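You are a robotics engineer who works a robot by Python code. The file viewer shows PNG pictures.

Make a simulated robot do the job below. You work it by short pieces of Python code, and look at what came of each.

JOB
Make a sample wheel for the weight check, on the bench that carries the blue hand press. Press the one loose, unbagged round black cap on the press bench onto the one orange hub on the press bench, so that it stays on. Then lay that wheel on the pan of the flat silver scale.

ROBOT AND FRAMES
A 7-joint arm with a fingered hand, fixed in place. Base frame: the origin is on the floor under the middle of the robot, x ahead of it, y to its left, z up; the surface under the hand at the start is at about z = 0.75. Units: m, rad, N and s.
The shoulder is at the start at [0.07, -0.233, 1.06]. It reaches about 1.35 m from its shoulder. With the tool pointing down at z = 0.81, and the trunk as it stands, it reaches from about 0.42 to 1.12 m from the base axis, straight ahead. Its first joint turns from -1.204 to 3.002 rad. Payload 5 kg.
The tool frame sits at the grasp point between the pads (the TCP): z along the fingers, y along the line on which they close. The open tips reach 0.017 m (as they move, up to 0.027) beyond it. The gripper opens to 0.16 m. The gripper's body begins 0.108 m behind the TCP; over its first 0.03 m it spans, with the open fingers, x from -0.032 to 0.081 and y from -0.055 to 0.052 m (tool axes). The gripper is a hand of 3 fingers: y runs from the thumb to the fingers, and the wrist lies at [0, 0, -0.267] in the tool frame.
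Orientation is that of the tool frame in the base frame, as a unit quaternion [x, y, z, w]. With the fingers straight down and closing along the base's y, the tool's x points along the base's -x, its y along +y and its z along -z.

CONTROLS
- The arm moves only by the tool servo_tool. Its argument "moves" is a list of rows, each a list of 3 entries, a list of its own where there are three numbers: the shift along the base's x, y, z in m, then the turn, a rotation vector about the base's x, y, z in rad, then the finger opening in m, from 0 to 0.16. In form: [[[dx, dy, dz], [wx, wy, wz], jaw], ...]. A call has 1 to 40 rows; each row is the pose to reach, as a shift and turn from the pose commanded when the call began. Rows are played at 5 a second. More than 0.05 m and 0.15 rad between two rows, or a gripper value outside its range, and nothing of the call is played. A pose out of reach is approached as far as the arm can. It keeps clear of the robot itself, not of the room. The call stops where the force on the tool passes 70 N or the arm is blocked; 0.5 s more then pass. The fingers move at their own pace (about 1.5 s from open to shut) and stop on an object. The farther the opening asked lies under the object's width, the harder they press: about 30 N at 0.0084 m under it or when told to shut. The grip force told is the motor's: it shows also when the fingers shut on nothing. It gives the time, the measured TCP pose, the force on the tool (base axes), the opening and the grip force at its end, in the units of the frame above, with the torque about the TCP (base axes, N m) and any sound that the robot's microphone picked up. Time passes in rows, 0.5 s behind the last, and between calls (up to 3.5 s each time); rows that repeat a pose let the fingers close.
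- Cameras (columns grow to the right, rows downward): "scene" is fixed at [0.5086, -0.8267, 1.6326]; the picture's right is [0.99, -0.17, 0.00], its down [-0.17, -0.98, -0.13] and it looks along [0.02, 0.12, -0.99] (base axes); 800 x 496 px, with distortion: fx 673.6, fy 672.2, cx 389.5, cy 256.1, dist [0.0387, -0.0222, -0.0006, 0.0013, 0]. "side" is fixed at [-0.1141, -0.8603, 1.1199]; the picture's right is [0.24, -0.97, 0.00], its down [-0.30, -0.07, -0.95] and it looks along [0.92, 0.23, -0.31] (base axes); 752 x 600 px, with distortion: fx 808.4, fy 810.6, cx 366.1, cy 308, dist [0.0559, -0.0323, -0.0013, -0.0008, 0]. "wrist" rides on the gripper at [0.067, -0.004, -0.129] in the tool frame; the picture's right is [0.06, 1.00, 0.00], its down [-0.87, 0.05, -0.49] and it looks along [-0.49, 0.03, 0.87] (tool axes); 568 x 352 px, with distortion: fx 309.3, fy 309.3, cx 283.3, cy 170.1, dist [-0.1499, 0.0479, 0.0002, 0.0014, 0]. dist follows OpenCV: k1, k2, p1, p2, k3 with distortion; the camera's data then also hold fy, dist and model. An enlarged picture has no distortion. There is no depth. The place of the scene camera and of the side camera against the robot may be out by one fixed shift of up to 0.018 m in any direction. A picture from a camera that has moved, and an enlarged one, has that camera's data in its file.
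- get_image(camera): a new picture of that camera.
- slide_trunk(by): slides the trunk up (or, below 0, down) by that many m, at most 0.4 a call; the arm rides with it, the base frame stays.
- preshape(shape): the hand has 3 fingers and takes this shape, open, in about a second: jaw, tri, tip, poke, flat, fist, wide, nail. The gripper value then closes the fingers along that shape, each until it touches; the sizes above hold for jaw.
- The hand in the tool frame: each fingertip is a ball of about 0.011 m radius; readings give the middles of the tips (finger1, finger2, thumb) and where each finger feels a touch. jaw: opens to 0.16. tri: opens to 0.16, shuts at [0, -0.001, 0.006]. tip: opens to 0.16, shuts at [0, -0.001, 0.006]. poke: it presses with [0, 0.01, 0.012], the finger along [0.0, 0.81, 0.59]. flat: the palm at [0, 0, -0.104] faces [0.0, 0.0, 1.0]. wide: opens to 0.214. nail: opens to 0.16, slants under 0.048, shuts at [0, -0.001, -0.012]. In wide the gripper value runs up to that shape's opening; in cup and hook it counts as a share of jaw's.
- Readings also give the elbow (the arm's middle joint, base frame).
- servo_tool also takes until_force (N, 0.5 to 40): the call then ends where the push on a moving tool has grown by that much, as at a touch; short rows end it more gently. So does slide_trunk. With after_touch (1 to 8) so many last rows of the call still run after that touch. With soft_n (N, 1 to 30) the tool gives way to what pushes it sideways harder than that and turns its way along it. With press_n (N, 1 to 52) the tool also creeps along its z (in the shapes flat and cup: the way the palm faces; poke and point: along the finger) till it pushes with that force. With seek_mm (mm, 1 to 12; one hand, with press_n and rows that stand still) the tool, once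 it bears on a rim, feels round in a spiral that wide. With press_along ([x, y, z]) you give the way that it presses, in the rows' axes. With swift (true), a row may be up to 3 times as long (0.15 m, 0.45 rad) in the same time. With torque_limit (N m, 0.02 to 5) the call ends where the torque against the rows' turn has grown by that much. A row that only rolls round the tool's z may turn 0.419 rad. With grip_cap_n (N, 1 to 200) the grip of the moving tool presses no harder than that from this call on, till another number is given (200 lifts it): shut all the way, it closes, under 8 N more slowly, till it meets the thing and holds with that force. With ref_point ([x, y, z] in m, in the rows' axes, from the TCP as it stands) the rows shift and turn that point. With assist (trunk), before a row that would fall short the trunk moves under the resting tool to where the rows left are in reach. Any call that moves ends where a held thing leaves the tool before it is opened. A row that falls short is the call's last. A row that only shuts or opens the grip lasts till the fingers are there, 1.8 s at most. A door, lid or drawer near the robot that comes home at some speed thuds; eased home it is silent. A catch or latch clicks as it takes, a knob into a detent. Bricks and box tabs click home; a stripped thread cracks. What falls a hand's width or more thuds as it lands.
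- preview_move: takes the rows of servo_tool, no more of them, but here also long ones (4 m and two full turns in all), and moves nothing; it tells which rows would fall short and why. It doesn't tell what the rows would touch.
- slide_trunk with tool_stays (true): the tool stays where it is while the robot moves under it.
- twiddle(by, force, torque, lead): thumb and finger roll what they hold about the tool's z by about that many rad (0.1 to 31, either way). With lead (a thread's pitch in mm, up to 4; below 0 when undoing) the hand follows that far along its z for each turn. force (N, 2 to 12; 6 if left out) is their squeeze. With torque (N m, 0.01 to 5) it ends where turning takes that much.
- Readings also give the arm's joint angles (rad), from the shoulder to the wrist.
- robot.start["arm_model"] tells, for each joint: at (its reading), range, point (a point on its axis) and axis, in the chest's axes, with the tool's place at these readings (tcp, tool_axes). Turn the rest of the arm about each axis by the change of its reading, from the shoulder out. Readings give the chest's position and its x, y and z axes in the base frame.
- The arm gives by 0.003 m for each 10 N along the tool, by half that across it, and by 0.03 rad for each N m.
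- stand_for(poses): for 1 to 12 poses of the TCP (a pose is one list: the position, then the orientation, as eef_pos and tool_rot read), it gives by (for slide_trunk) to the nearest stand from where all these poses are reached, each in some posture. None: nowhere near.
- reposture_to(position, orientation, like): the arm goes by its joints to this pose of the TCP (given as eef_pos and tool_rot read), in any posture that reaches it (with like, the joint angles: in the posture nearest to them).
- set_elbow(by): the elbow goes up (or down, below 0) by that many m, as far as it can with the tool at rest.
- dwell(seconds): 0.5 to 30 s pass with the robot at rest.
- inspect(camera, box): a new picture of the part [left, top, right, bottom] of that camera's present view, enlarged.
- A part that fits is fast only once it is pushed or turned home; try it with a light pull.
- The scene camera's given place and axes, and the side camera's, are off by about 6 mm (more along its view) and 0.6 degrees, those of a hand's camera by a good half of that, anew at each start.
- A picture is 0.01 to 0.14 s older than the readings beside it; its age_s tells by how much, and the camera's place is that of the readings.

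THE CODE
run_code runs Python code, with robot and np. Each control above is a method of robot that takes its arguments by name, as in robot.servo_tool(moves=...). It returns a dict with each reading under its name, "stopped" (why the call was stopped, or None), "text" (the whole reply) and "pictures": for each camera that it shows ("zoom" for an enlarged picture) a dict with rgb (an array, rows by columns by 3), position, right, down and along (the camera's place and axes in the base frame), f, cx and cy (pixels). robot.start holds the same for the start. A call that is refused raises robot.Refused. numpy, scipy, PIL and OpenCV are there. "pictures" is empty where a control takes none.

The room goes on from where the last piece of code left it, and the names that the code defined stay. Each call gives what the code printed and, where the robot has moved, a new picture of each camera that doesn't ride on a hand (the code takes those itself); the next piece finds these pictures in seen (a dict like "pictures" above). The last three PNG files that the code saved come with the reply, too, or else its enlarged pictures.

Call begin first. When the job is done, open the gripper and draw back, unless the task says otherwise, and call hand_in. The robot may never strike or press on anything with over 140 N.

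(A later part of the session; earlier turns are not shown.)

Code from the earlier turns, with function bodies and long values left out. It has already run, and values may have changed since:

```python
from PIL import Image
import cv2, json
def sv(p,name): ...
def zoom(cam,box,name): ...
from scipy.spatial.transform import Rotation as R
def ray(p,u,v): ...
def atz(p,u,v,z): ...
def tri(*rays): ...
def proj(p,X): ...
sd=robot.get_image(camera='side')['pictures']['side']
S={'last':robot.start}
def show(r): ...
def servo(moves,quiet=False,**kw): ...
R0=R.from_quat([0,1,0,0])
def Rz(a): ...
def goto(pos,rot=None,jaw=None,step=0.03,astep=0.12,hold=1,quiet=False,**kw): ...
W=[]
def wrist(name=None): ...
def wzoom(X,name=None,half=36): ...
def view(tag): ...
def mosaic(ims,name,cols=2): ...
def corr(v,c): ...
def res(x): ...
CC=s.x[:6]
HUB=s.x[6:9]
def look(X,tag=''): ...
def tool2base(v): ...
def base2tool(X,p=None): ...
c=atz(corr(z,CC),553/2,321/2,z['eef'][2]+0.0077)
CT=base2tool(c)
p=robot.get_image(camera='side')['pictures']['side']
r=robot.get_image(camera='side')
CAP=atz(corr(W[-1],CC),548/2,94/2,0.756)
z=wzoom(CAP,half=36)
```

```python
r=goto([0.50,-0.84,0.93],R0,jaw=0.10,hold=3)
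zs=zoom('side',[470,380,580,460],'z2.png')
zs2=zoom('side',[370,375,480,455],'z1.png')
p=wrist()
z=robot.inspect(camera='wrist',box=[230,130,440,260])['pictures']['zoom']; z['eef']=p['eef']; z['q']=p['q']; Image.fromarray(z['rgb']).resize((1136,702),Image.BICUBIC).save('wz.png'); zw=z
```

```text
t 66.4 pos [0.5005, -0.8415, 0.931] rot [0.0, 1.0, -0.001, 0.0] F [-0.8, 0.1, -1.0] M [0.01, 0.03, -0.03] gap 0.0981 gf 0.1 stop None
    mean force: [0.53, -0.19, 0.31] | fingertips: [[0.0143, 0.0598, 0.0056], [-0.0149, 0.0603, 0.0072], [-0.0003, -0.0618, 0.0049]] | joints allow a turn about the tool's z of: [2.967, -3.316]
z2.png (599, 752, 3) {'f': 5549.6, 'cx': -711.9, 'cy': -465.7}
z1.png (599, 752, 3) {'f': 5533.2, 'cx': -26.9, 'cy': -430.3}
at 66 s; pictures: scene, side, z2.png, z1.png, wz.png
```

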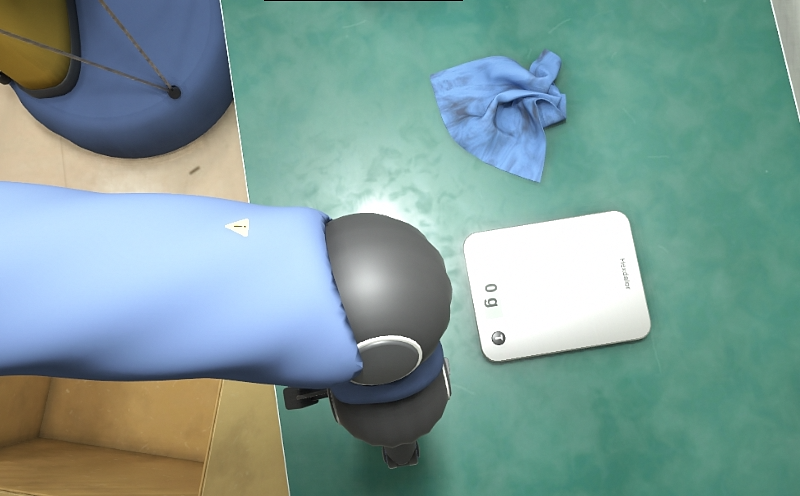

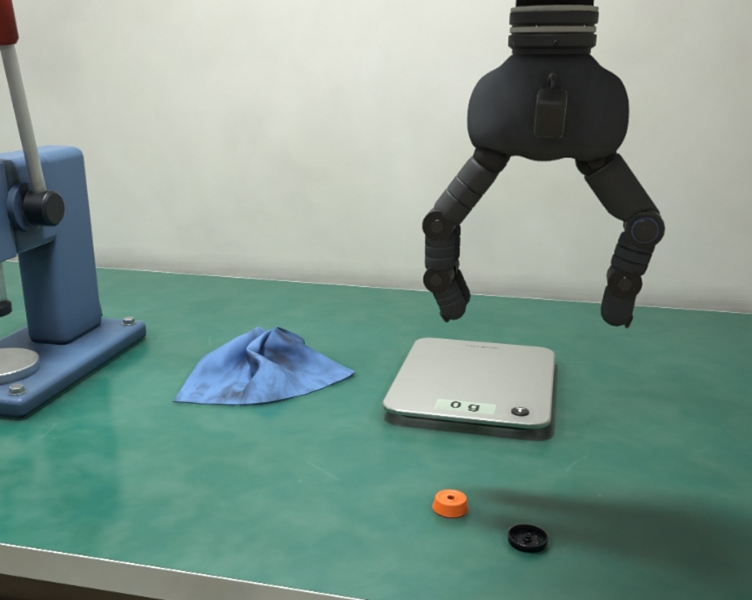

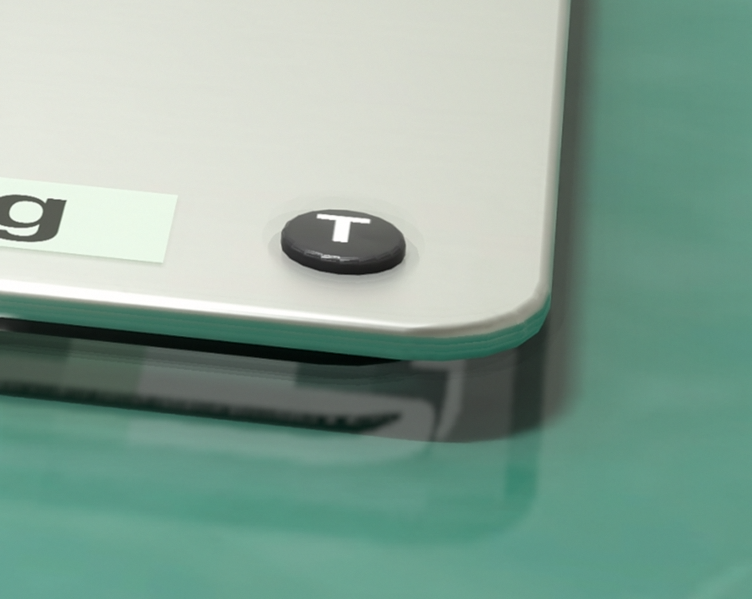

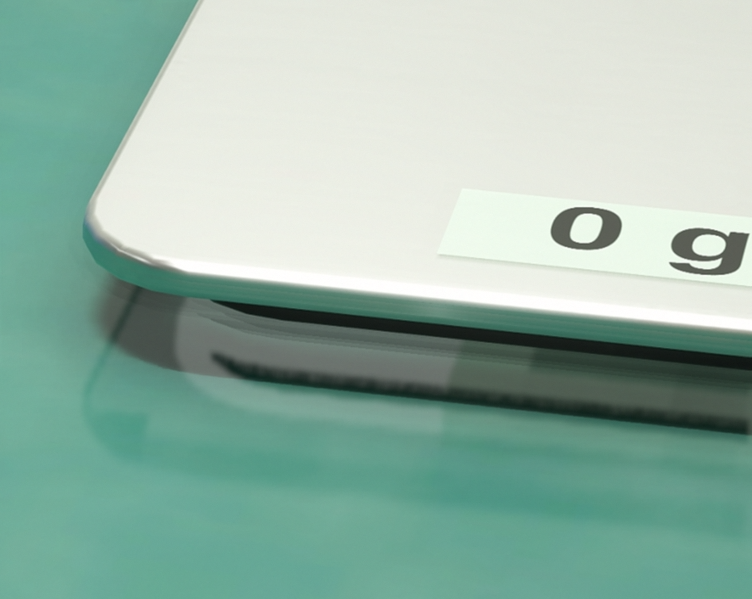

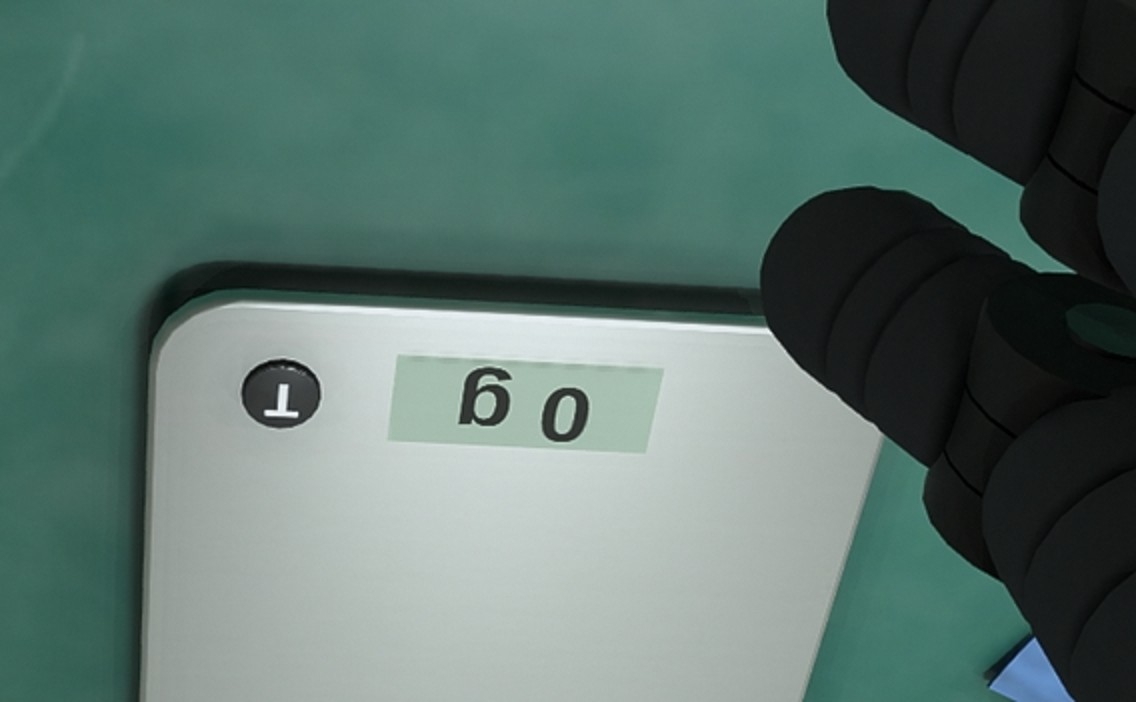

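```python
rs=[ray(corr(W[0],CC),187,68),ray(corr(W[1],CC),574/2,494/2),ray(corr(zw,CC),281/2,396/2)]
print('T',tri(*rs))
for uv in [(250,292),(740,315),(146,450),(141,690),(880,445),(805,690),(398,354),(664,369)]:
    print(uv,atz(corr(zw,CC),uv[0]/2,uv[1]/2,0.766).round(4))
import math
def sim(over,mu,H=0.018,th0=0.0,v0=0.0,gap=0.0,re=0.001,tc=0.004,T=1.0,z0=None):
    a=0.0158;h=0.007;c=0.0027;k2=0.0098**2;g=9.81;dt=5e-5
    # ledge occupies x<0; cap falls to +x; th>0: leading edge down
    x=over; z=H+c+gap if z0 is None else z0; th=th0; vx=v0;vz=0;w=0
    K=1/tc**2*0.5;B=2/tc*0.5
    P=[(-a+0.0006,-c),(a-0.0006,-c),(a,h-c),(-a,h-c)]
    for i in range(int(T/dt)):
        C,Sn=math.cos(th),math.sin(th); fx=0;fz=-g;tq=0; cons=[]
        for px,pz in P:
            rx=px*C+pz*Sn; rz=-px*Sn+pz*C
            if z+rz<0: cons.append((rx,rz,0,1,-(z+rz)))
            if x+rx<-re and H-0.003<z+rz<H: cons.append((rx,rz,0,1,H-(z+rz)))
        for ez in (H-re,H-0.006+re):
            dx=-re-x;dz=ez-z; bx=dx*C-dz*Sn; bz=dx*Sn+dz*C
            qx=min(max(bx,-a),a);qz=min(max(bz,-c),h-c); d=math.hypot(bx-qx,bz-qz)
            if 0<d<re:
                nx,nz=(qx-bx)/d,(qz-bz)/d
                cons.append((qx*C+qz*Sn,-qx*Sn+qz*C,nx*C+nz*Sn,-nx*Sn+nz*C,re-d))
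        for rx,rz,nx,nz,pen in cons:
            ux=vx+w*rz;uz=vz-w*rx; vn=ux*nx+uz*nz; vt=-ux*nz+uz*nx
            N=max(0,K*pen-B*vn); Ft=-max(-mu*N,min(mu*N,3000*vt))
            Fx=N*nx-Ft*nz;Fz=N*nz+Ft*nx; fx+=Fx;fz+=Fz;tq+=rz*Fx-rx*Fz
        vx+=fx*dt;vz+=fz*dt;w+=tq/k2*dt;x+=vx*dt;z+=vz*dt;th+=w*dt
    return round(math.degrees(th)),round(x*1000)
for mu in(0.25,0.4,0.6,0.9):
    print(mu,[sim(o,mu,T=0.8) for o in(0.0,0.002,0.005,0.008,0.011)])
```

```text
T (array([ 0.43695226, -0.846928  ,  1.01227131]), [np.float64(0.00785219798123692), np.float64(0.018108830583081558), np.float64(0.024515092973451762)])
(250, 292) [ 0.6176 -0.8413  0.766 ]
(740, 315) [ 0.6167 -0.7339  0.766 ]
(146, 450) [ 0.6621 -0.8628  0.766 ]
(141, 690) [ 0.7385 -0.8624  0.766 ]
(880, 445) [ 0.6498 -0.6944  0.766 ]
(805, 690) [ 0.7276 -0.6942  0.766 ]
(398, 354) [ 0.6317 -0.8076  0.766 ]
(664, 369) [ 0.6319 -0.7479  0.766 ]
0.25 [(58, 5), (58, 5), (0, 16), (0, 16), (0, 16)]
0.4 [(64, 4), (62, 4), (52, 6), (44, 9), (39, 12)]
0.6 [(71, 4), (66, 4), (54, 6), (45, 9), (39, 11)]
0.9 [(83, 4), (70, 4), (55, 6), (46, 8), (40, 11)]
at 66 s; pictures: none, as the robot has not moved
```

```python
print('table right edge',atz(W[0],0,212,0.75),atz(W[0],15,245,0.75))
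r=goto([0.735,-0.88,0.87],Rz(np.pi/2),hold=3); print(r['joint angles'],r['elbow'])
p1=wrist('w.png')
r=goto([0.735,-0.86,0.83],Rz(np.pi/2),hold=3)
p2=wrist('w2.png')
```

```text
table right edge [ 0.63940746 -1.1500099   0.75      ] [ 0.68818832 -1.15237994  0.75      ]
t 70.2 pos [0.7347, -0.8786, 0.8685] rot [0.707, -0.707, -0.001, 0.001] F [0.3, -1.0, -0.3] M [0.0, 0.01, -0.01] gap 0.0981 gf 0.0 stop None
    mean force: [0.45, 0.13, 0.04] | fingertips: [[0.0143, 0.0598, 0.0056], [-0.0149, 0.0603, 0.0072], [-0.0003, -0.0618, 0.0049]] | joints allow a turn about the tool's z of: [4.712, -2.269]
[-0.684, 2.417, -0.204, 1.178, -0.702, 0.944, -1.262] [0.3628, -0.6106, 1.3558]
t 71.3 pos [0.7367, -0.8606, 0.8308] rot [-0.707, 0.708, 0.0, 0.001] F [-1.1, -0.2, -0.3] M [0.04, 0.0, 0.03] gap 0.0981 gf 0.1 stop None
    mean force: [0.02, 0.14, -0.3] | fingertips: [[0.0143, 0.0598, 0.0056], [-0.0149, 0.0603, 0.0072], [-0.0003, -0.0618, 0.0049]] | joints allow a turn about the tool's z of: [4.712, -2.269]
at 71 s; pictures: scene, side, w.png, w2.png
```

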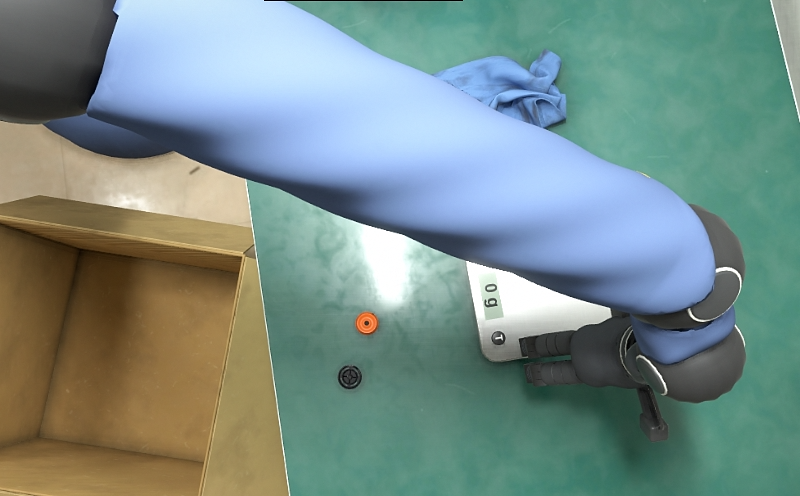

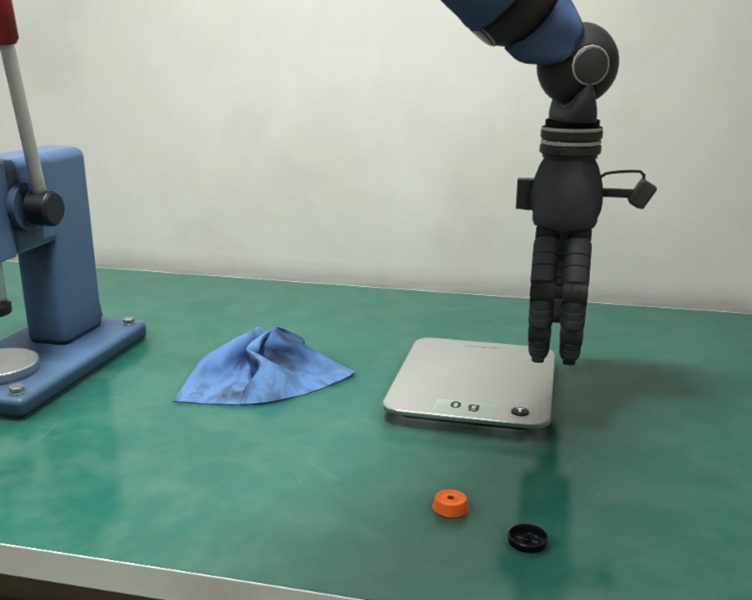

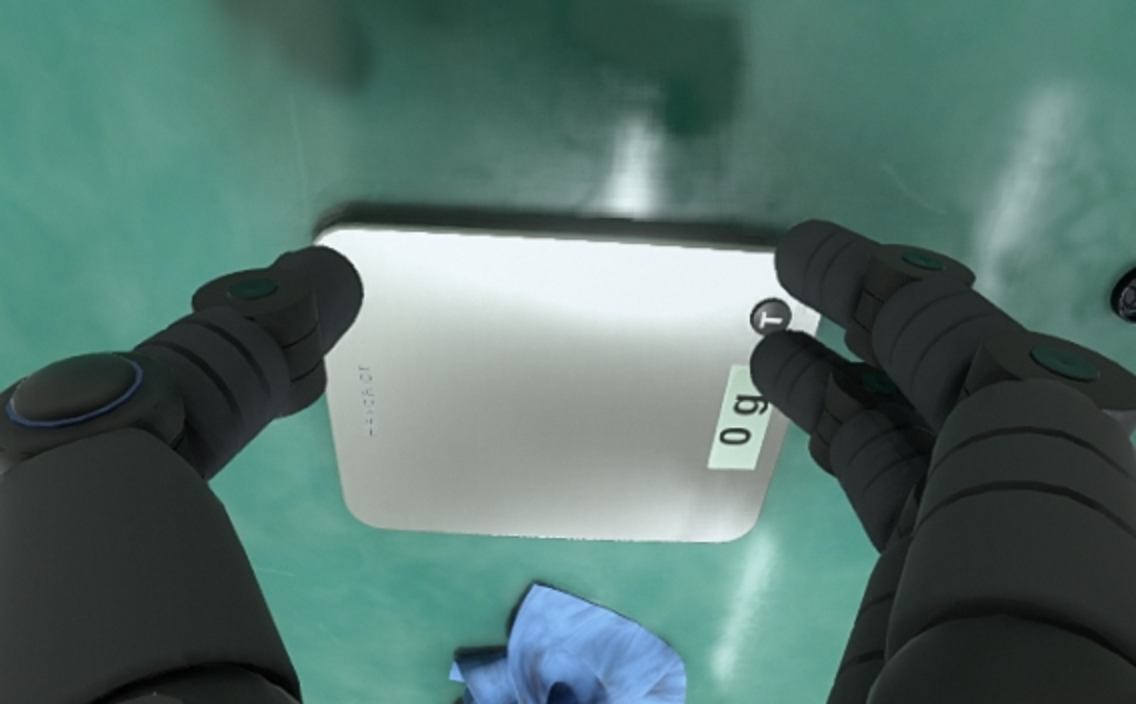

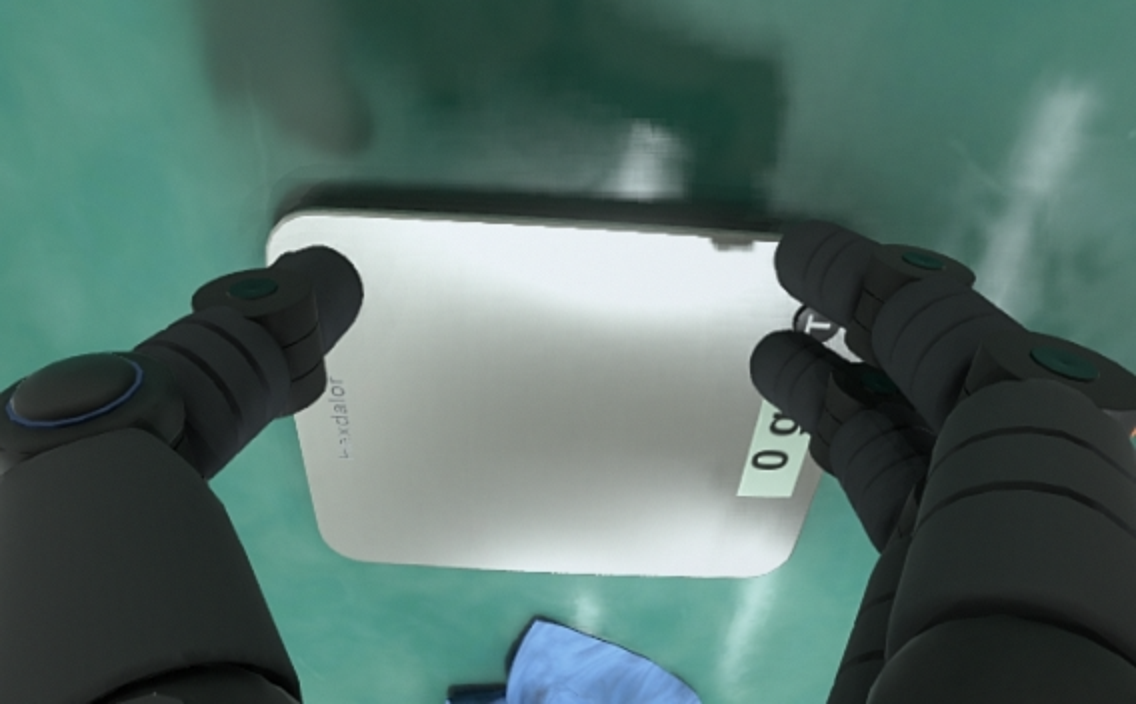

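```python
print('disp corner',tri(ray(corr(zw,CC),647/2,452/2),ray(corr(p1,CC),707/2,468/2),ray(corr(p2,CC),737/2,495/2)))
print('disp corner2',tri(ray(corr(zw,CC),664/2,369/2),ray(corr(p1,CC),755/2,470/2),ray(corr(p2,CC),790/2,497/2)))
print('T',tri(ray(corr(zw,CC),281/2,395/2),ray(corr(p1,CC),770/2,318/2),ray(corr(W[0],CC),574/2,494/2)))
z=robot.inspect(camera='wrist',box=[225,75,345,149])['pictures']['zoom']; z['eef']=p2['eef']; z['q']=p2['q']; Image.fromarray(z['rgb']).resize((1136,702),Image.BICUBIC).save('wz.png'); ze=z
r=goto([0.45,-0.852,0.83],Rz(np.pi/2),jaw=0.044,hold=3); print(r['joint angles'],r['elbow'])
r=goto([0.451,-0.852,0.775],Rz(np.pi/2),step=0.01,hold=3)
z=wzoom(CAP,half=50); Image.fromarray(z['rgb']).resize((1136,702),Image.BICUBIC).save('wz2.png')
```

```text
disp corner (array([ 0.65519177, -0.74752853,  0.76614103]), [np.float64(9.333890698784569e-05), np.float64(0.00044571237934249797), np.float64(0.00040987586885156424)])
disp corner2 (array([ 0.631434  , -0.74799468,  0.76695982]), [np.float64(0.00019442125373744153), np.float64(5.877821206273066e-05), np.float64(0.00014005308111373515)])
T (array([ 0.64386205, -0.83275864,  0.76721495]), [np.float64(0.00016554133289562714), np.float64(0.0005792309947744022), np.float64(0.00044509899120650907)])
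t 74.5 pos [0.4462, -0.8504, 0.8319] rot [0.707, -0.707, -0.001, -0.001] F [0.6, -0.2, 0.6] M [-0.01, 0.03, 0.02] gap 0.0424 gf 0.1 stop None
    mean force: [-0.31, 0.02, -0.27] | fingertips: [[0.0155, 0.0323, -0.0124], [-0.0147, 0.0326, -0.0121], [0.0004, -0.034, -0.0129]] | joints allow a turn about the tool's z of: [4.538, -1.92]
[-0.037, 2.334, -0.679, 1.806, -0.707, 0.588, -1.325] [0.1098, -0.6543, 1.4308]
t 77.1 pos [0.4522, -0.852, 0.7737] rot [0.707, -0.707, -0.001, -0.001] F [0.5, 0.0, 0.1] M [0.02, -0.05, 0.01] gap 0.0424 gf 0.1 stop None
    mean force: [0.06, -0.08, 0.19] | fingertips: [[0.0155, 0.0323, -0.0124], [-0.0147, 0.0326, -0.0121], [0.0004, -0.034, -0.0129]] | joints allow a turn about the tool's z of: [4.538, -1.92]
at 77 s; pictures: scene, side, wz.png, wz2.png
```

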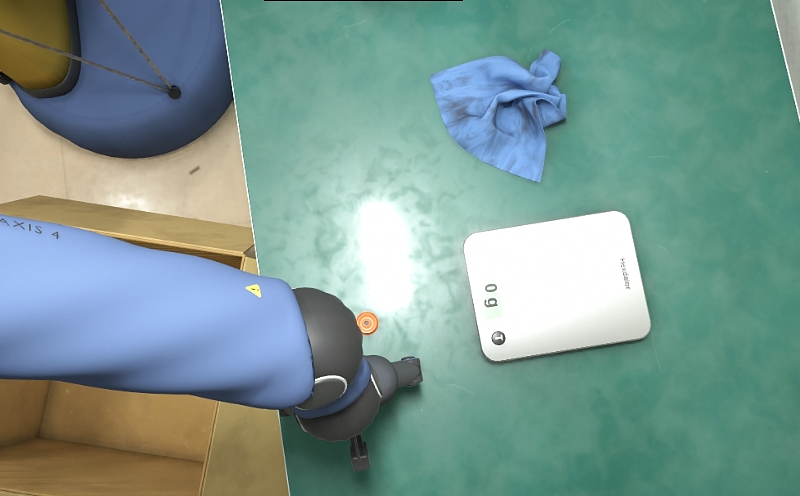

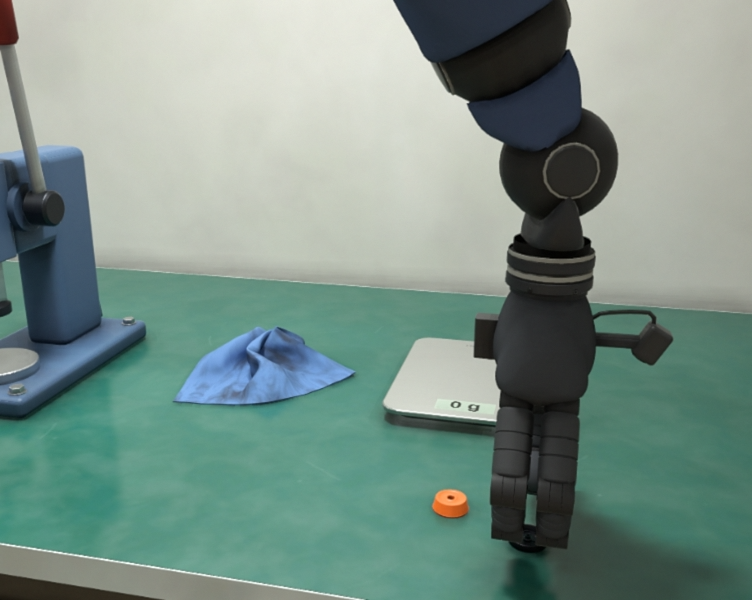

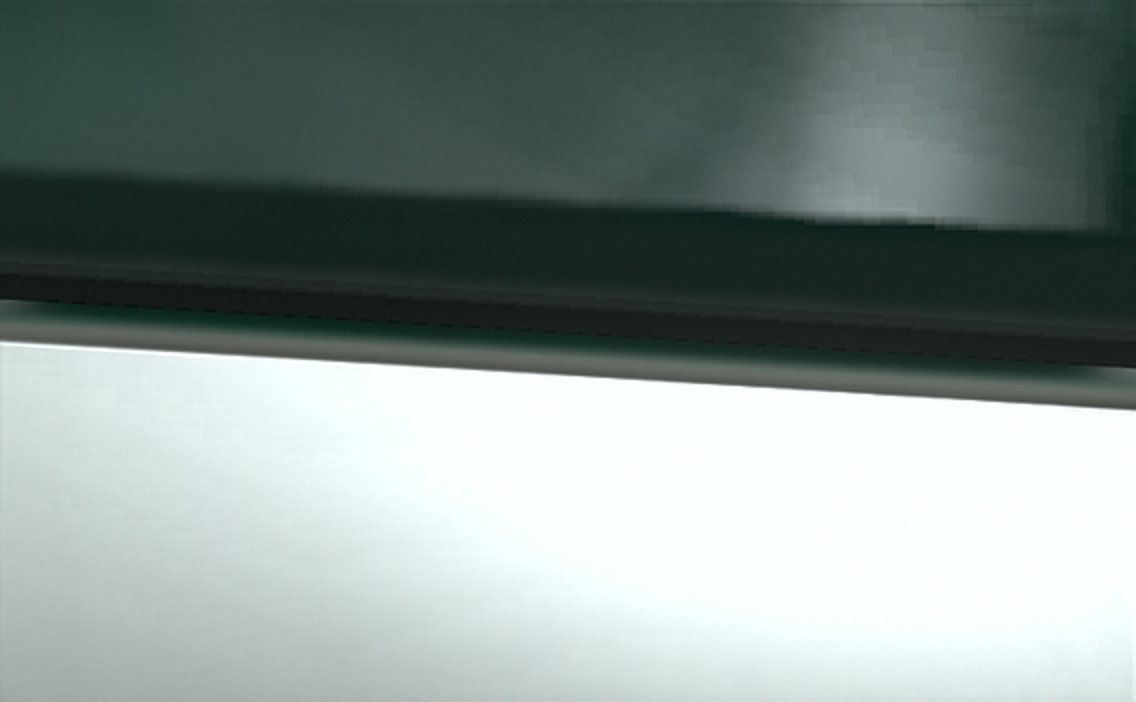

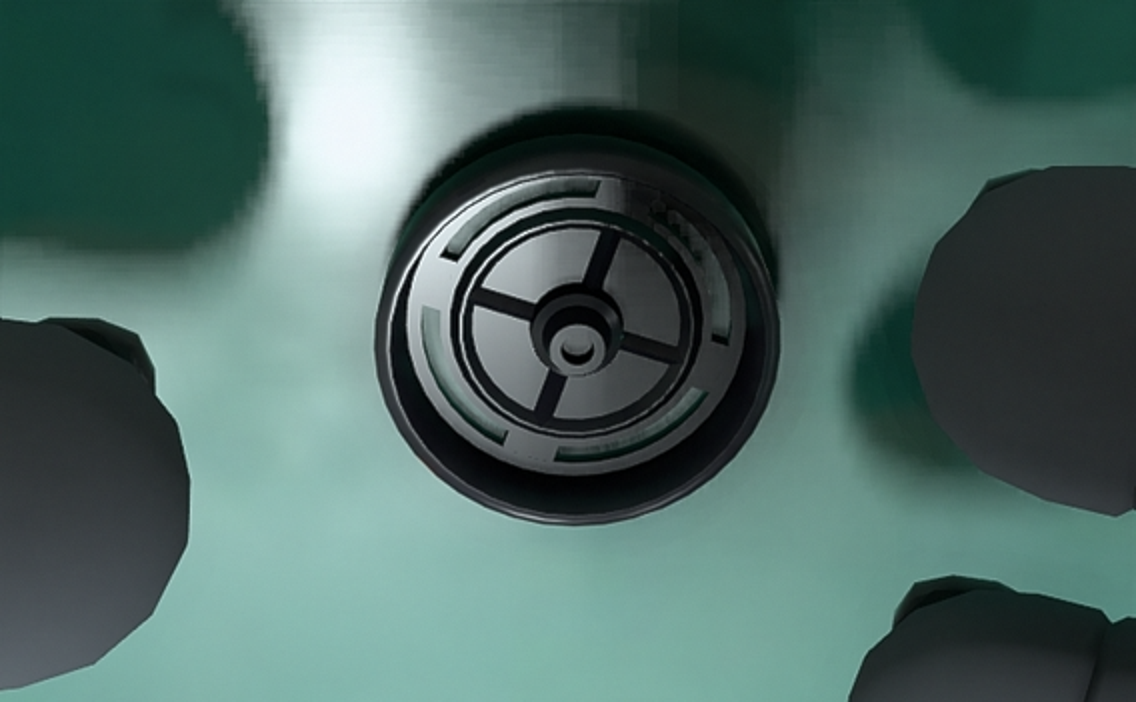

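```python
print('edge top',atz(corr(ze,CC),0,342/2,0.7665),atz(corr(ze,CC),568,409/2,0.7665))
print('edge mid',atz(corr(ze,CC),0,315/2,0.7635),atz(corr(ze,CC),568,382/2,0.7635))
CAP=atz(corr(z,CC),577/2,348/2,0.7565); print(CAP)
tgt=CAP+np.array([0.0016,0,0]); 
e=np.array(S['last']['eef_pos']); d=tgt-e; print(d)
r=servo([[[d[0],d[1],-0.005*i],[0,0,0],0.044] for i in range(1,4)]+[[[d[0],d[1],-0.015-0.0015*i],[0,0,0],0.044] for i in range(1,11)],until_force=2.5)
def wlook(X,name='wz.png',half=50):
    z=wzoom(X,half=half); Image.fromarray(z['rgb']).resize((1136,702),Image.BICUBIC).save(name); return z
z=wlook(CAP)
```

```text
edge top [ 0.77339362 -0.86055578  0.7665    ] [ 0.69339725 -0.86073065  0.7665    ]
edge mid [ 0.77387171 -0.86150392  0.7635    ] [ 0.69302302 -0.86170311  0.7635    ]
[ 0.44820846 -0.85233804  0.7565    ]
[-0.00239154 -0.00033804 -0.0172    ]
t 80.0 pos [0.4499, -0.8525, 0.7488] rot [0.707, -0.707, -0.001, -0.001] F [0.8, -0.3, 0.4] M [0.03, 0.02, 0.0] gap 0.0433 gf 0.1 stop stopped in row 12: the force on the tool changed by as much as was asked; the commanded pose now lies on the row's line, as far along as the tool got
    fingertips: [[0.0155, 0.0323, -0.0124], [-0.0147, 0.0326, -0.0121], [0.0003, -0.0346, -0.0142]] | touch: [-, [-0.0131, 0.0274, -0.0015], -] | joints allow a turn about the tool's z of: [4.538, -1.92] | stopped in row 12: the force on the tool changed by as much as was asked; the commanded pose now lies on the row's line, as far along as the tool got
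at 80 s; pictures: scene, side, wz.png
```

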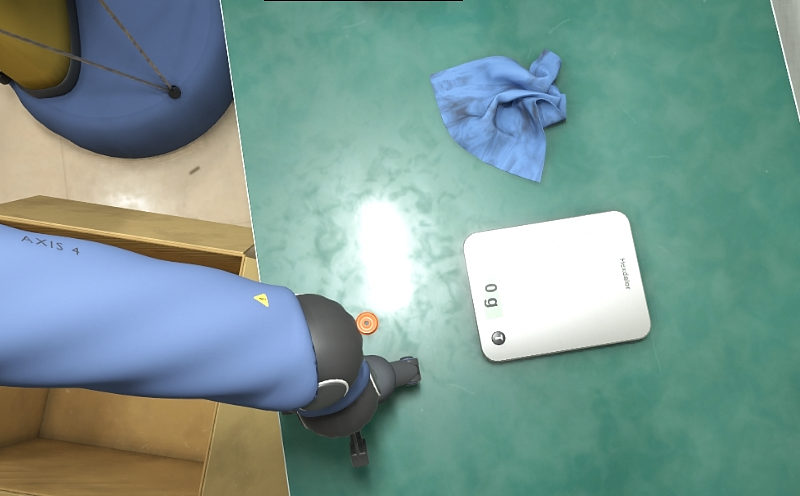

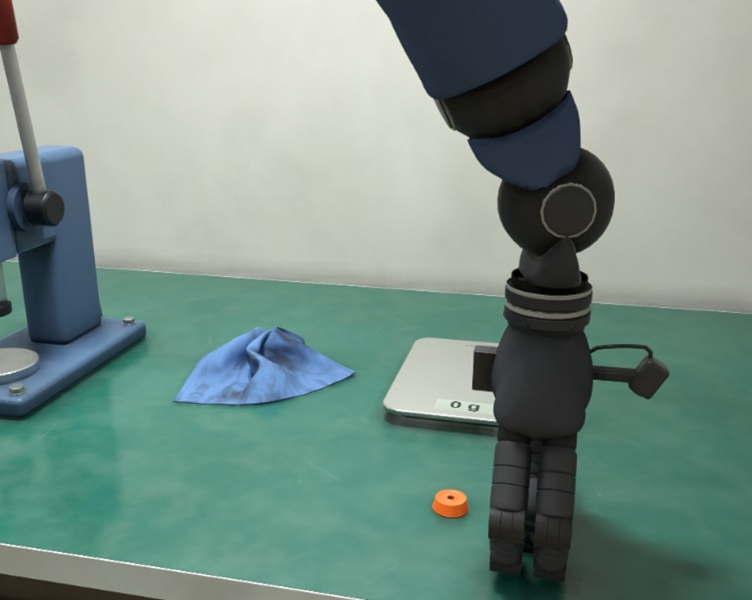

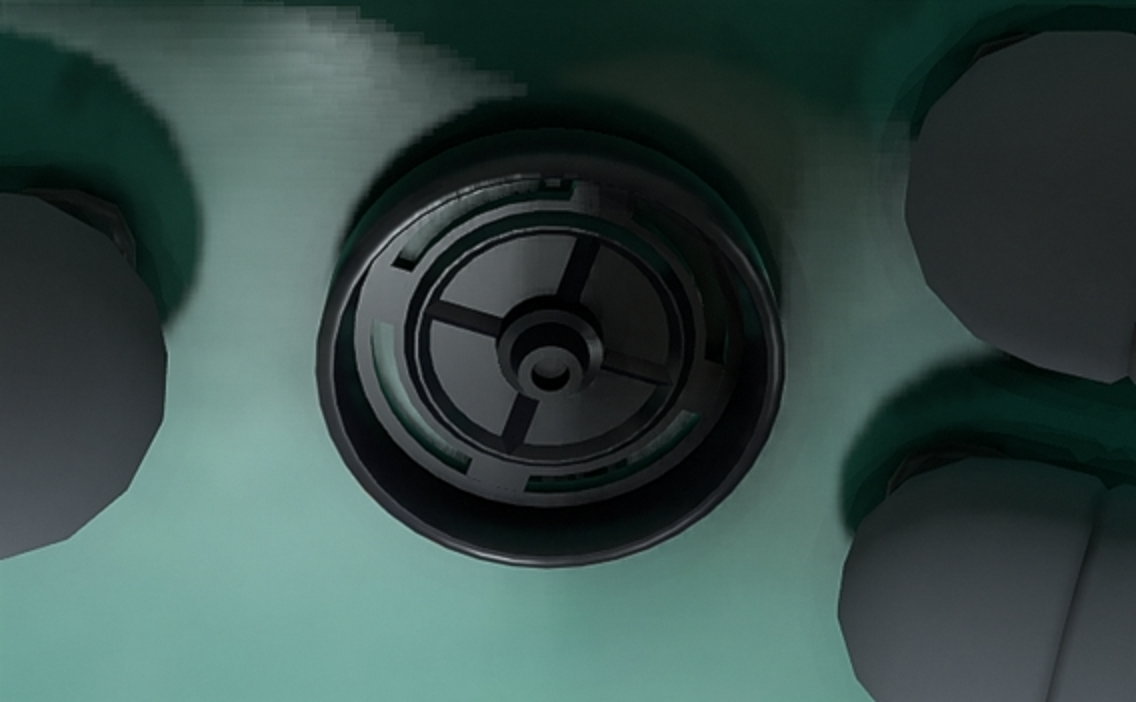

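```python
r=servo([[[0,0,0],[0,0,0],0.044]]*3+[[[0,0,0],[0,0,0],0.0]]*5,grip_cap_n=3,press_n=3); S['jaw']=0.0
za=wzoom(CAP,half=50)
r=servo([[[0,0,h],[0,0,0],0.0] for h in (0.001,0.002,0.003,0.004,0.004)])
zb=wzoom(CAP,half=50)
r=robot.dwell(seconds=4); S['last']=r; show(r)
zc=wzoom(CAP,half=50)
s=robot.inspect(camera='side',box=[465,500,590,600])['pictures']['zoom']
mosaic([za['rgb'],zb['rgb'],zc['rgb'],cv2.resize(s['rgb'],(440,351))],'m.png')
```

```text
t 82.3 pos [0.4493, -0.8531, 0.748] rot [0.707, -0.707, -0.001, -0.001] F [0.3, -0.7, 3.2] M [0.02, 0.03, 0.05] gap 0.0203 gf 3.0 stop None
    mean force: [-0.22, -0.09, 2.84] | fingertips: [[0.0149, 0.018, -0.0119], [-0.0149, 0.0196, -0.0118], [-0.0001, -0.0246, -0.0138]] | touch: [-, [-0.0125, 0.0152, -0.004], [-0.0005, -0.0176, -0.007]] | joints allow a turn about the tool's z of: [4.538, -1.92]
t 83.8 pos [0.4497, -0.8525, 0.7513] rot [0.707, -0.707, -0.001, -0.001] F [0.1, 0.1, -0.2] M [0.01, -0.03, 0.0] gap 0.0186 gf 3.7 stop None
    fingertips: [[0.0148, 0.017, -0.0123], [-0.0149, 0.0196, -0.0118], [0.0004, -0.0238, -0.0131]] | touch: [[0.0092, 0.0104, -0.0028], [-0.0096, 0.0129, -0.0046], [-0.002, -0.0162, -0.0031]] | joints allow a turn about the tool's z of: [4.538, -1.92]
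t 87.8 pos [0.4498, -0.8525, 0.7515] rot [0.707, -0.707, -0.001, -0.001] F [-0.6, -0.4, 0.1] M [-0.05, -0.02, 0.04] gap 0.0186 gf 3.4 stop None
    mean force: [-0.01, -0.01, 0.56] | fingertips: [[0.0153, 0.0178, -0.0132], [-0.0149, 0.0191, -0.0116], [-0.0002, -0.0244, -0.0134]] | touch: [[0.0095, 0.0089, -0.003], [-0.0092, 0.0122, -0.0047], [-0.0007, -0.0161, -0.0032]]
at 88 s; pictures: scene, side, m.png
```

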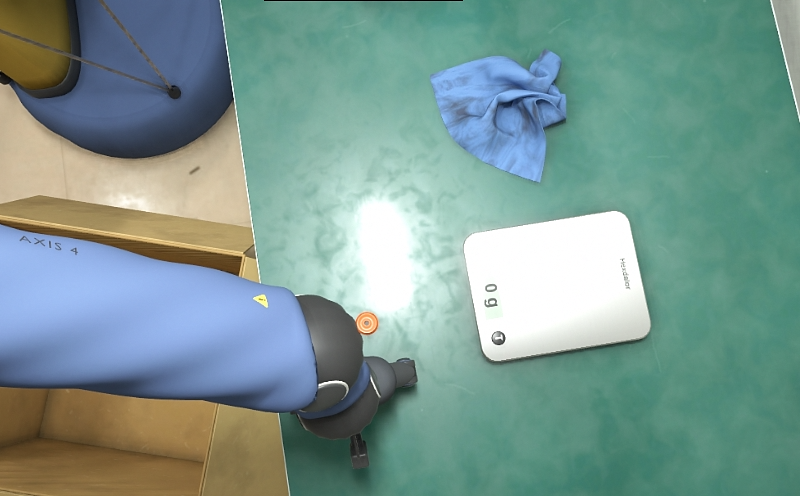

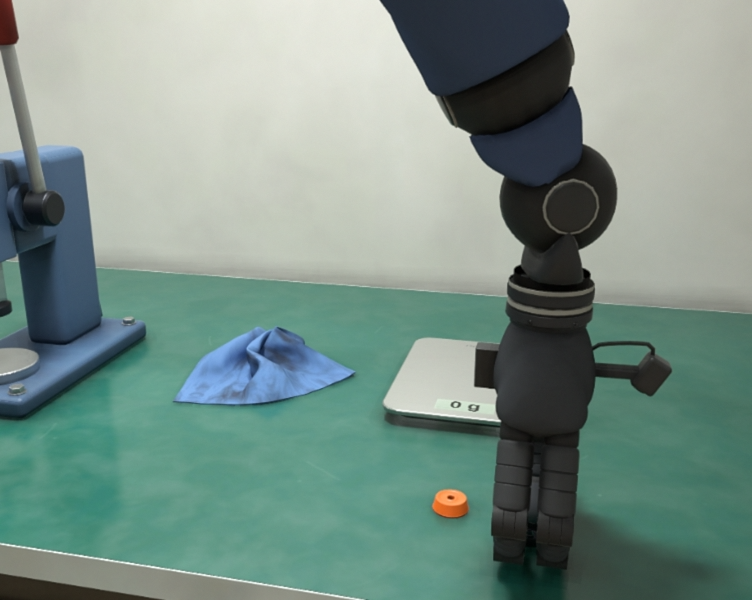

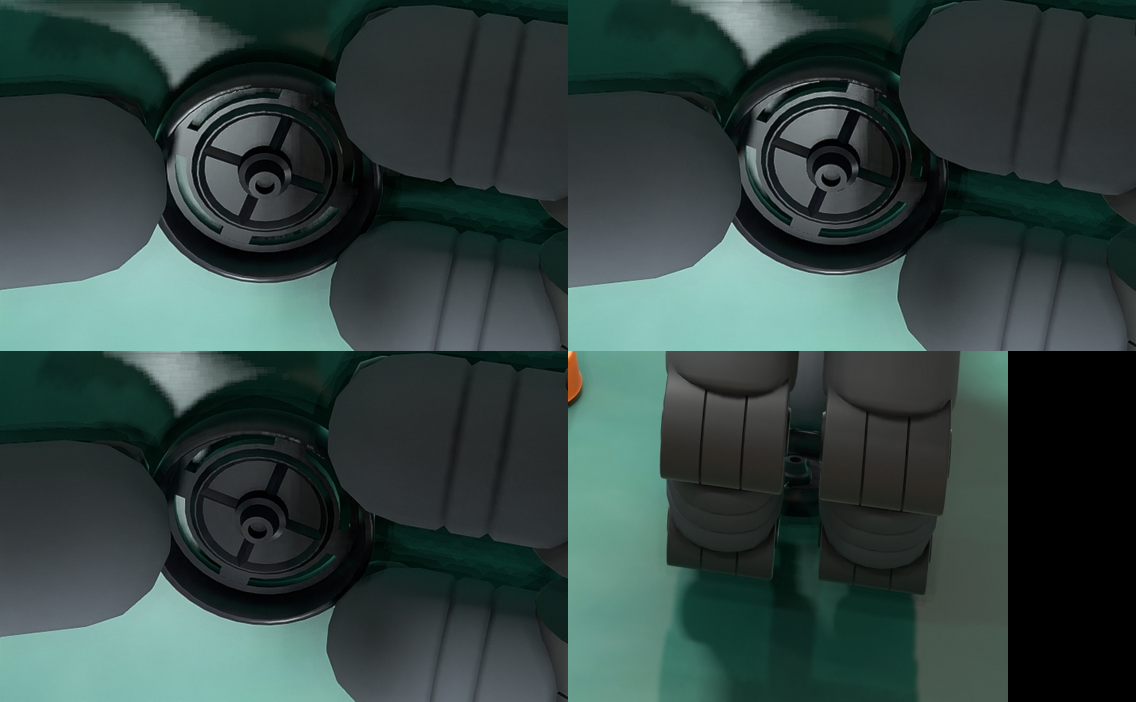

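```python
def intool(z,u,v,zt):
    w=corr(z,CC); o,d=ray(w,u,v); Rt=R.from_quat(z['q']); o=Rt.inv().apply(o-z['eef']); d=Rt.inv().apply(d)
    return o+d*(zt-o[2])/d[2]
for zz,uv in ((za,(265,187)),(zb,(831-568,179)),(zc,(257,529-351))):
    print(atz(corr(zz,CC),*uv,0.7565).round(4),intool(zz,*uv,-0.007).round(4),zz['cx'],zz['cy'])
r=servo([[[0,0,h],[0,0,0],0.0] for h in (0.001,0.002,0.003,0.004,0.004,0.004)])
zd=wlook(CAP); print(zd['cx'],zd['cy'])
```

```text
[ 0.45   -0.8496  0.7565] [-0.0044 -0.0006 -0.007 ] 269.4 189.9
[ 0.4504 -0.851   0.7565] [-0.0005 -0.0007 -0.007 ] 269.4 186.3
[ 0.4512 -0.851   0.7565] [-0.0004 -0.0015 -0.007 ] 269.4 186.3
t 89.0 pos [0.4501, -0.8525, 0.7544] rot [0.707, -0.707, -0.001, -0.001] F [0.6, -0.4, 0.2] M [0.01, -0.02, 0.0] gap 0.0186 gf 3.1 stop None
    mean force: [0.11, -0.03, -0.05] | fingertips: [[0.0153, 0.0178, -0.0132], [-0.0149, 0.0191, -0.0116], [-0.0002, -0.0244, -0.0134]] | touch: [[0.0094, 0.0089, -0.0029], [-0.0104, 0.0113, -0.0048], [-0.002, -0.016, -0.0022]] | joints allow a turn about the tool's z of: [4.538, -1.92]
272.8 207.6
at 89 s; pictures: scene, side, wz.png
```

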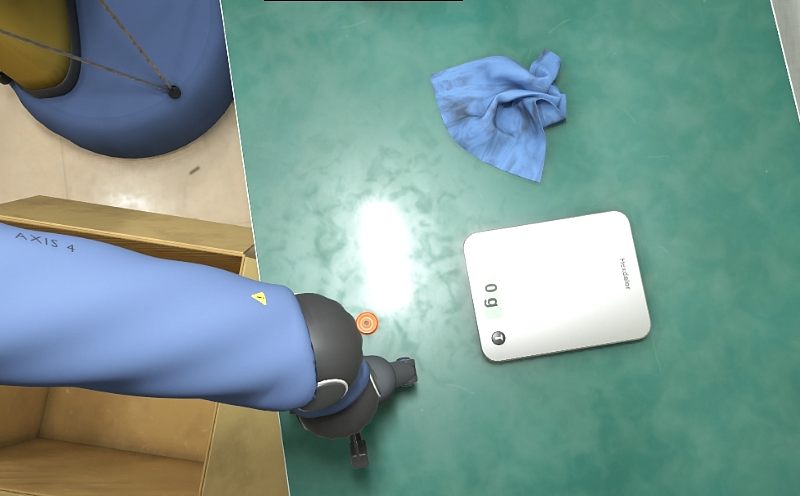

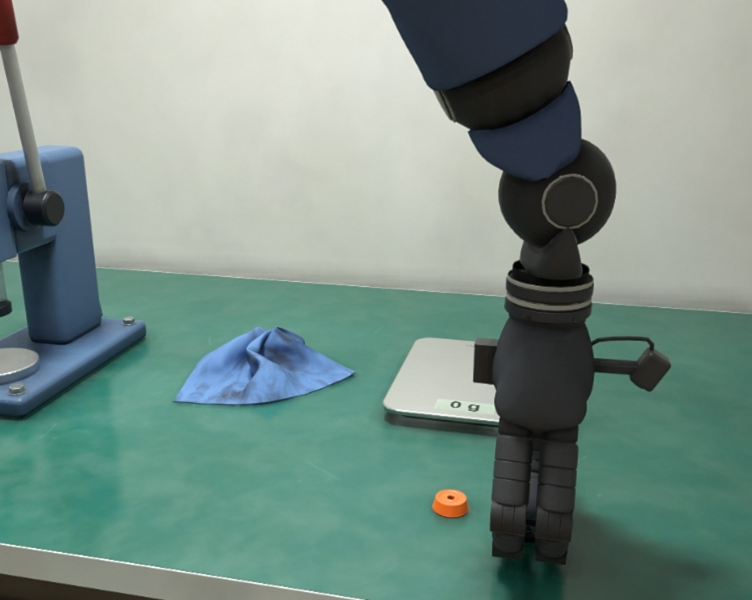

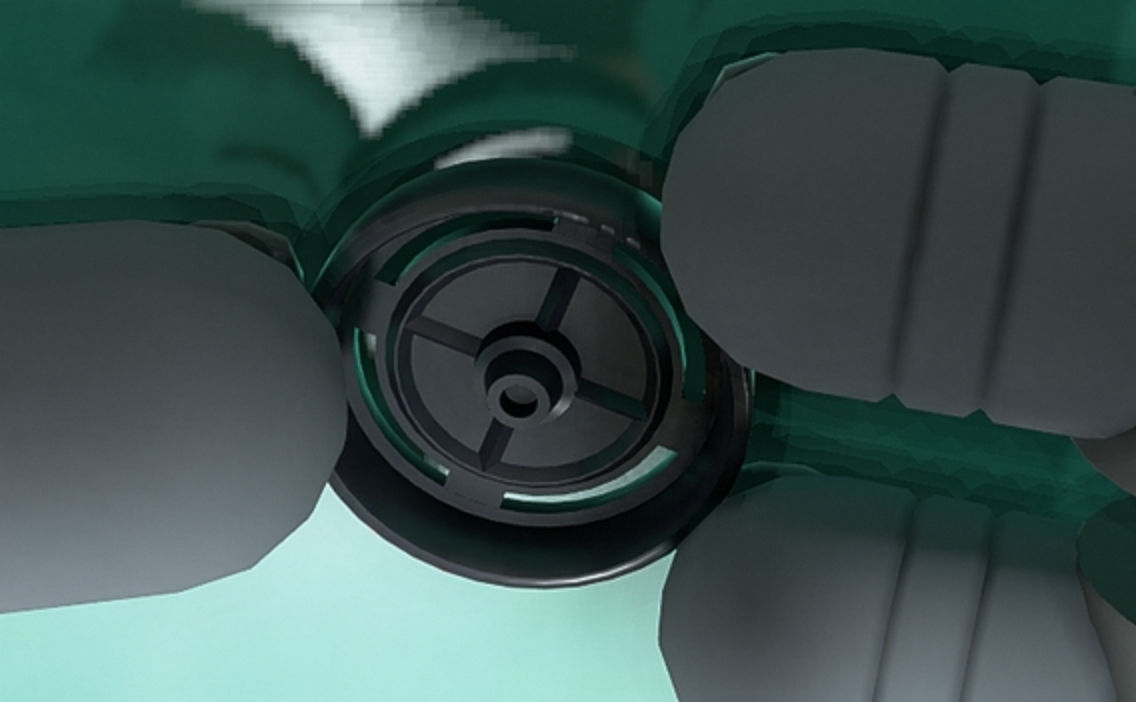

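```python
def fz(box=(205,95,366,195)):
    p=wrist(); z=robot.inspect(camera='wrist',box=list(box))['pictures']['zoom']; z['eef']=p['eef']; z['q']=p['q']; return z
def bright(im,g=0.6): return (255*(im/255.)**g).astype(np.uint8)
f0=fz()
r=servo([[[0,0,h],[0,0,0],0.0] for h in (0.001,0.002,0.003,0.003,0.003)])
f1=fz()
r=servo([[[0.002*i,-0.003*i,0],[0,0,0],0.0] for i in range(1,11)]+[[[0.02,-0.03,0],[0,0,0],0.0]])
f2=fz()
s=robot.inspect(camera='side',box=[500,490,625,590])['pictures']['zoom']
mosaic([bright(f0['rgb']),bright(f1['rgb']),bright(f2['rgb']),bright(cv2.resize(s['rgb'],(440,351)))],'m.png')
```

```text
t 90.1 pos [0.4497, -0.8543, 0.7589] rot [0.707, -0.707, -0.001, -0.001] F [0.3, -0.4, 0.2] M [0.0, -0.01, 0.02] gap 0.0187 gf 3.7 stop None
    mean force: [-0.18, 0.35, 0.08] | fingertips: [[0.0153, 0.0178, -0.0132], [-0.0149, 0.0191, -0.0116], [-0.0002, -0.0244, -0.0134]] | touch: [[0.0091, 0.0098, -0.003], [-0.0098, 0.0125, -0.0041], [-0.0022, -0.0159, -0.0022]] | joints allow a turn about the tool's z of: [4.538, -1.92]
t 92.4 pos [0.4708, -0.8825, 0.7589] rot [0.707, -0.707, -0.001, -0.001] F [0.3, 0.2, 0.2] M [0.0, 0.04, 0.0] gap 0.018 gf 3.1 stop None
    fingertips: [[0.0153, 0.0178, -0.0132], [-0.0149, 0.0191, -0.0116], [-0.0002, -0.0244, -0.0134]] | touch: [[0.0098, 0.0087, -0.003], [-0.0097, 0.0124, -0.0042], [-0.0016, -0.0165, -0.0027]] | joints allow a turn about the tool's z of: [4.538, -2.094]
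at 92 s; pictures: scene, side, m.png
```

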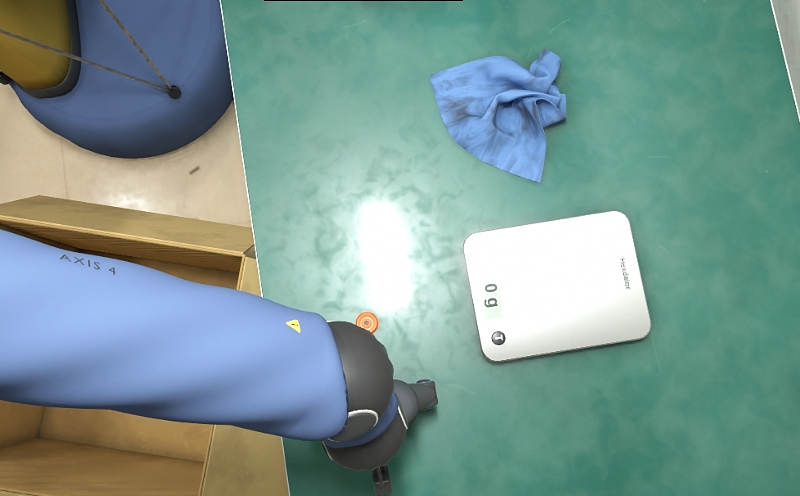

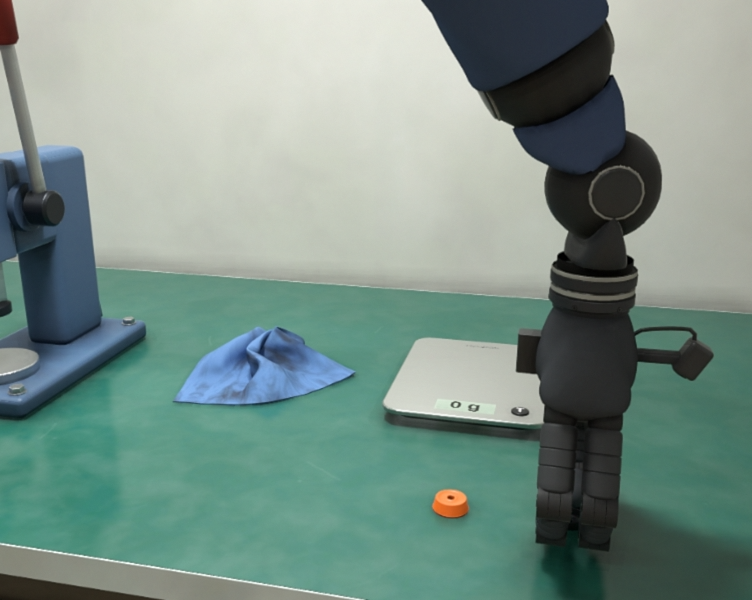

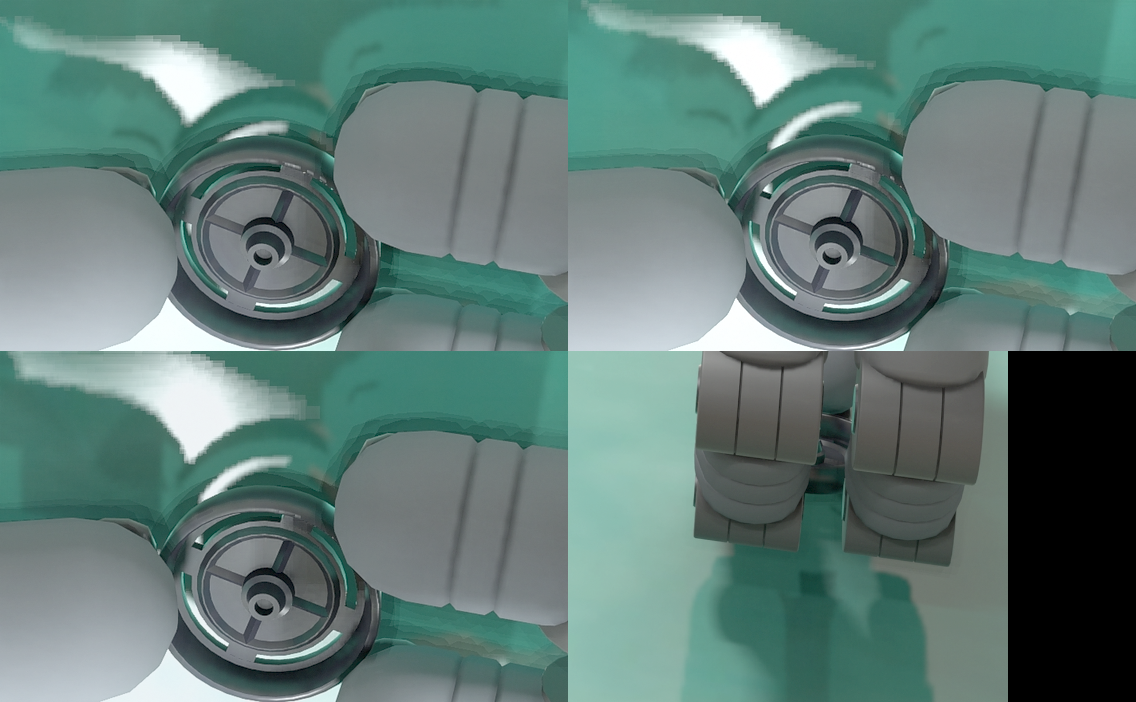

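```python
r=goto([0.56,-0.91,0.7585],Rz(np.pi/2),step=0.005,hold=0)
if not r['stopped']:
    r=goto([0.735,-0.91,0.7585],Rz(np.pi/2),step=0.005,hold=2)
f3=fz((205,110,366,210))
s=robot.inspect(camera='side',box=[520,350,645,450])['pictures']['zoom']
mosaic([bright(f3['rgb']),bright(cv2.resize(s['rgb'],(440,351)))],'m.png')
```

```text
t 96.7 pos [0.5603, -0.9111, 0.7568] rot [0.707, -0.707, -0.001, -0.001] F [-0.5, 0.1, 0.5] M [0.0, 0.02, -0.02] gap 0.018 gf 2.9 stop None
    fingertips: [[0.0153, 0.0178, -0.0132], [-0.0149, 0.0191, -0.0116], [-0.0002, -0.0244, -0.0134]] | touch: [[0.0089, 0.0094, -0.0027], [-0.0101, 0.0122, -0.0039], [-0.0016, -0.0168, -0.0032]] | joints allow a turn about the tool's z of: [4.712, -2.269]
t 104.1 pos [0.7345, -0.91, 0.7595] rot [0.707, -0.707, 0.002, 0.001] F [-0.2, -1.0, -0.7] M [-0.05, -0.01, 0.0] gap 0.018 gf 3.1 stop None
    mean force: [-0.09, 0.06, 0.15] | fingertips: [[0.0153, 0.0178, -0.0132], [-0.0149, 0.0191, -0.0116], [-0.0002, -0.0244, -0.0134]] | touch: [[0.0083, 0.0091, -0.0026], [-0.0105, 0.0126, -0.0036], [-0.0016, -0.0158, -0.0029]] | joints allow a turn about the tool's z of: [4.712, -2.443]
at 104 s; pictures: scene, side, m.png
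```

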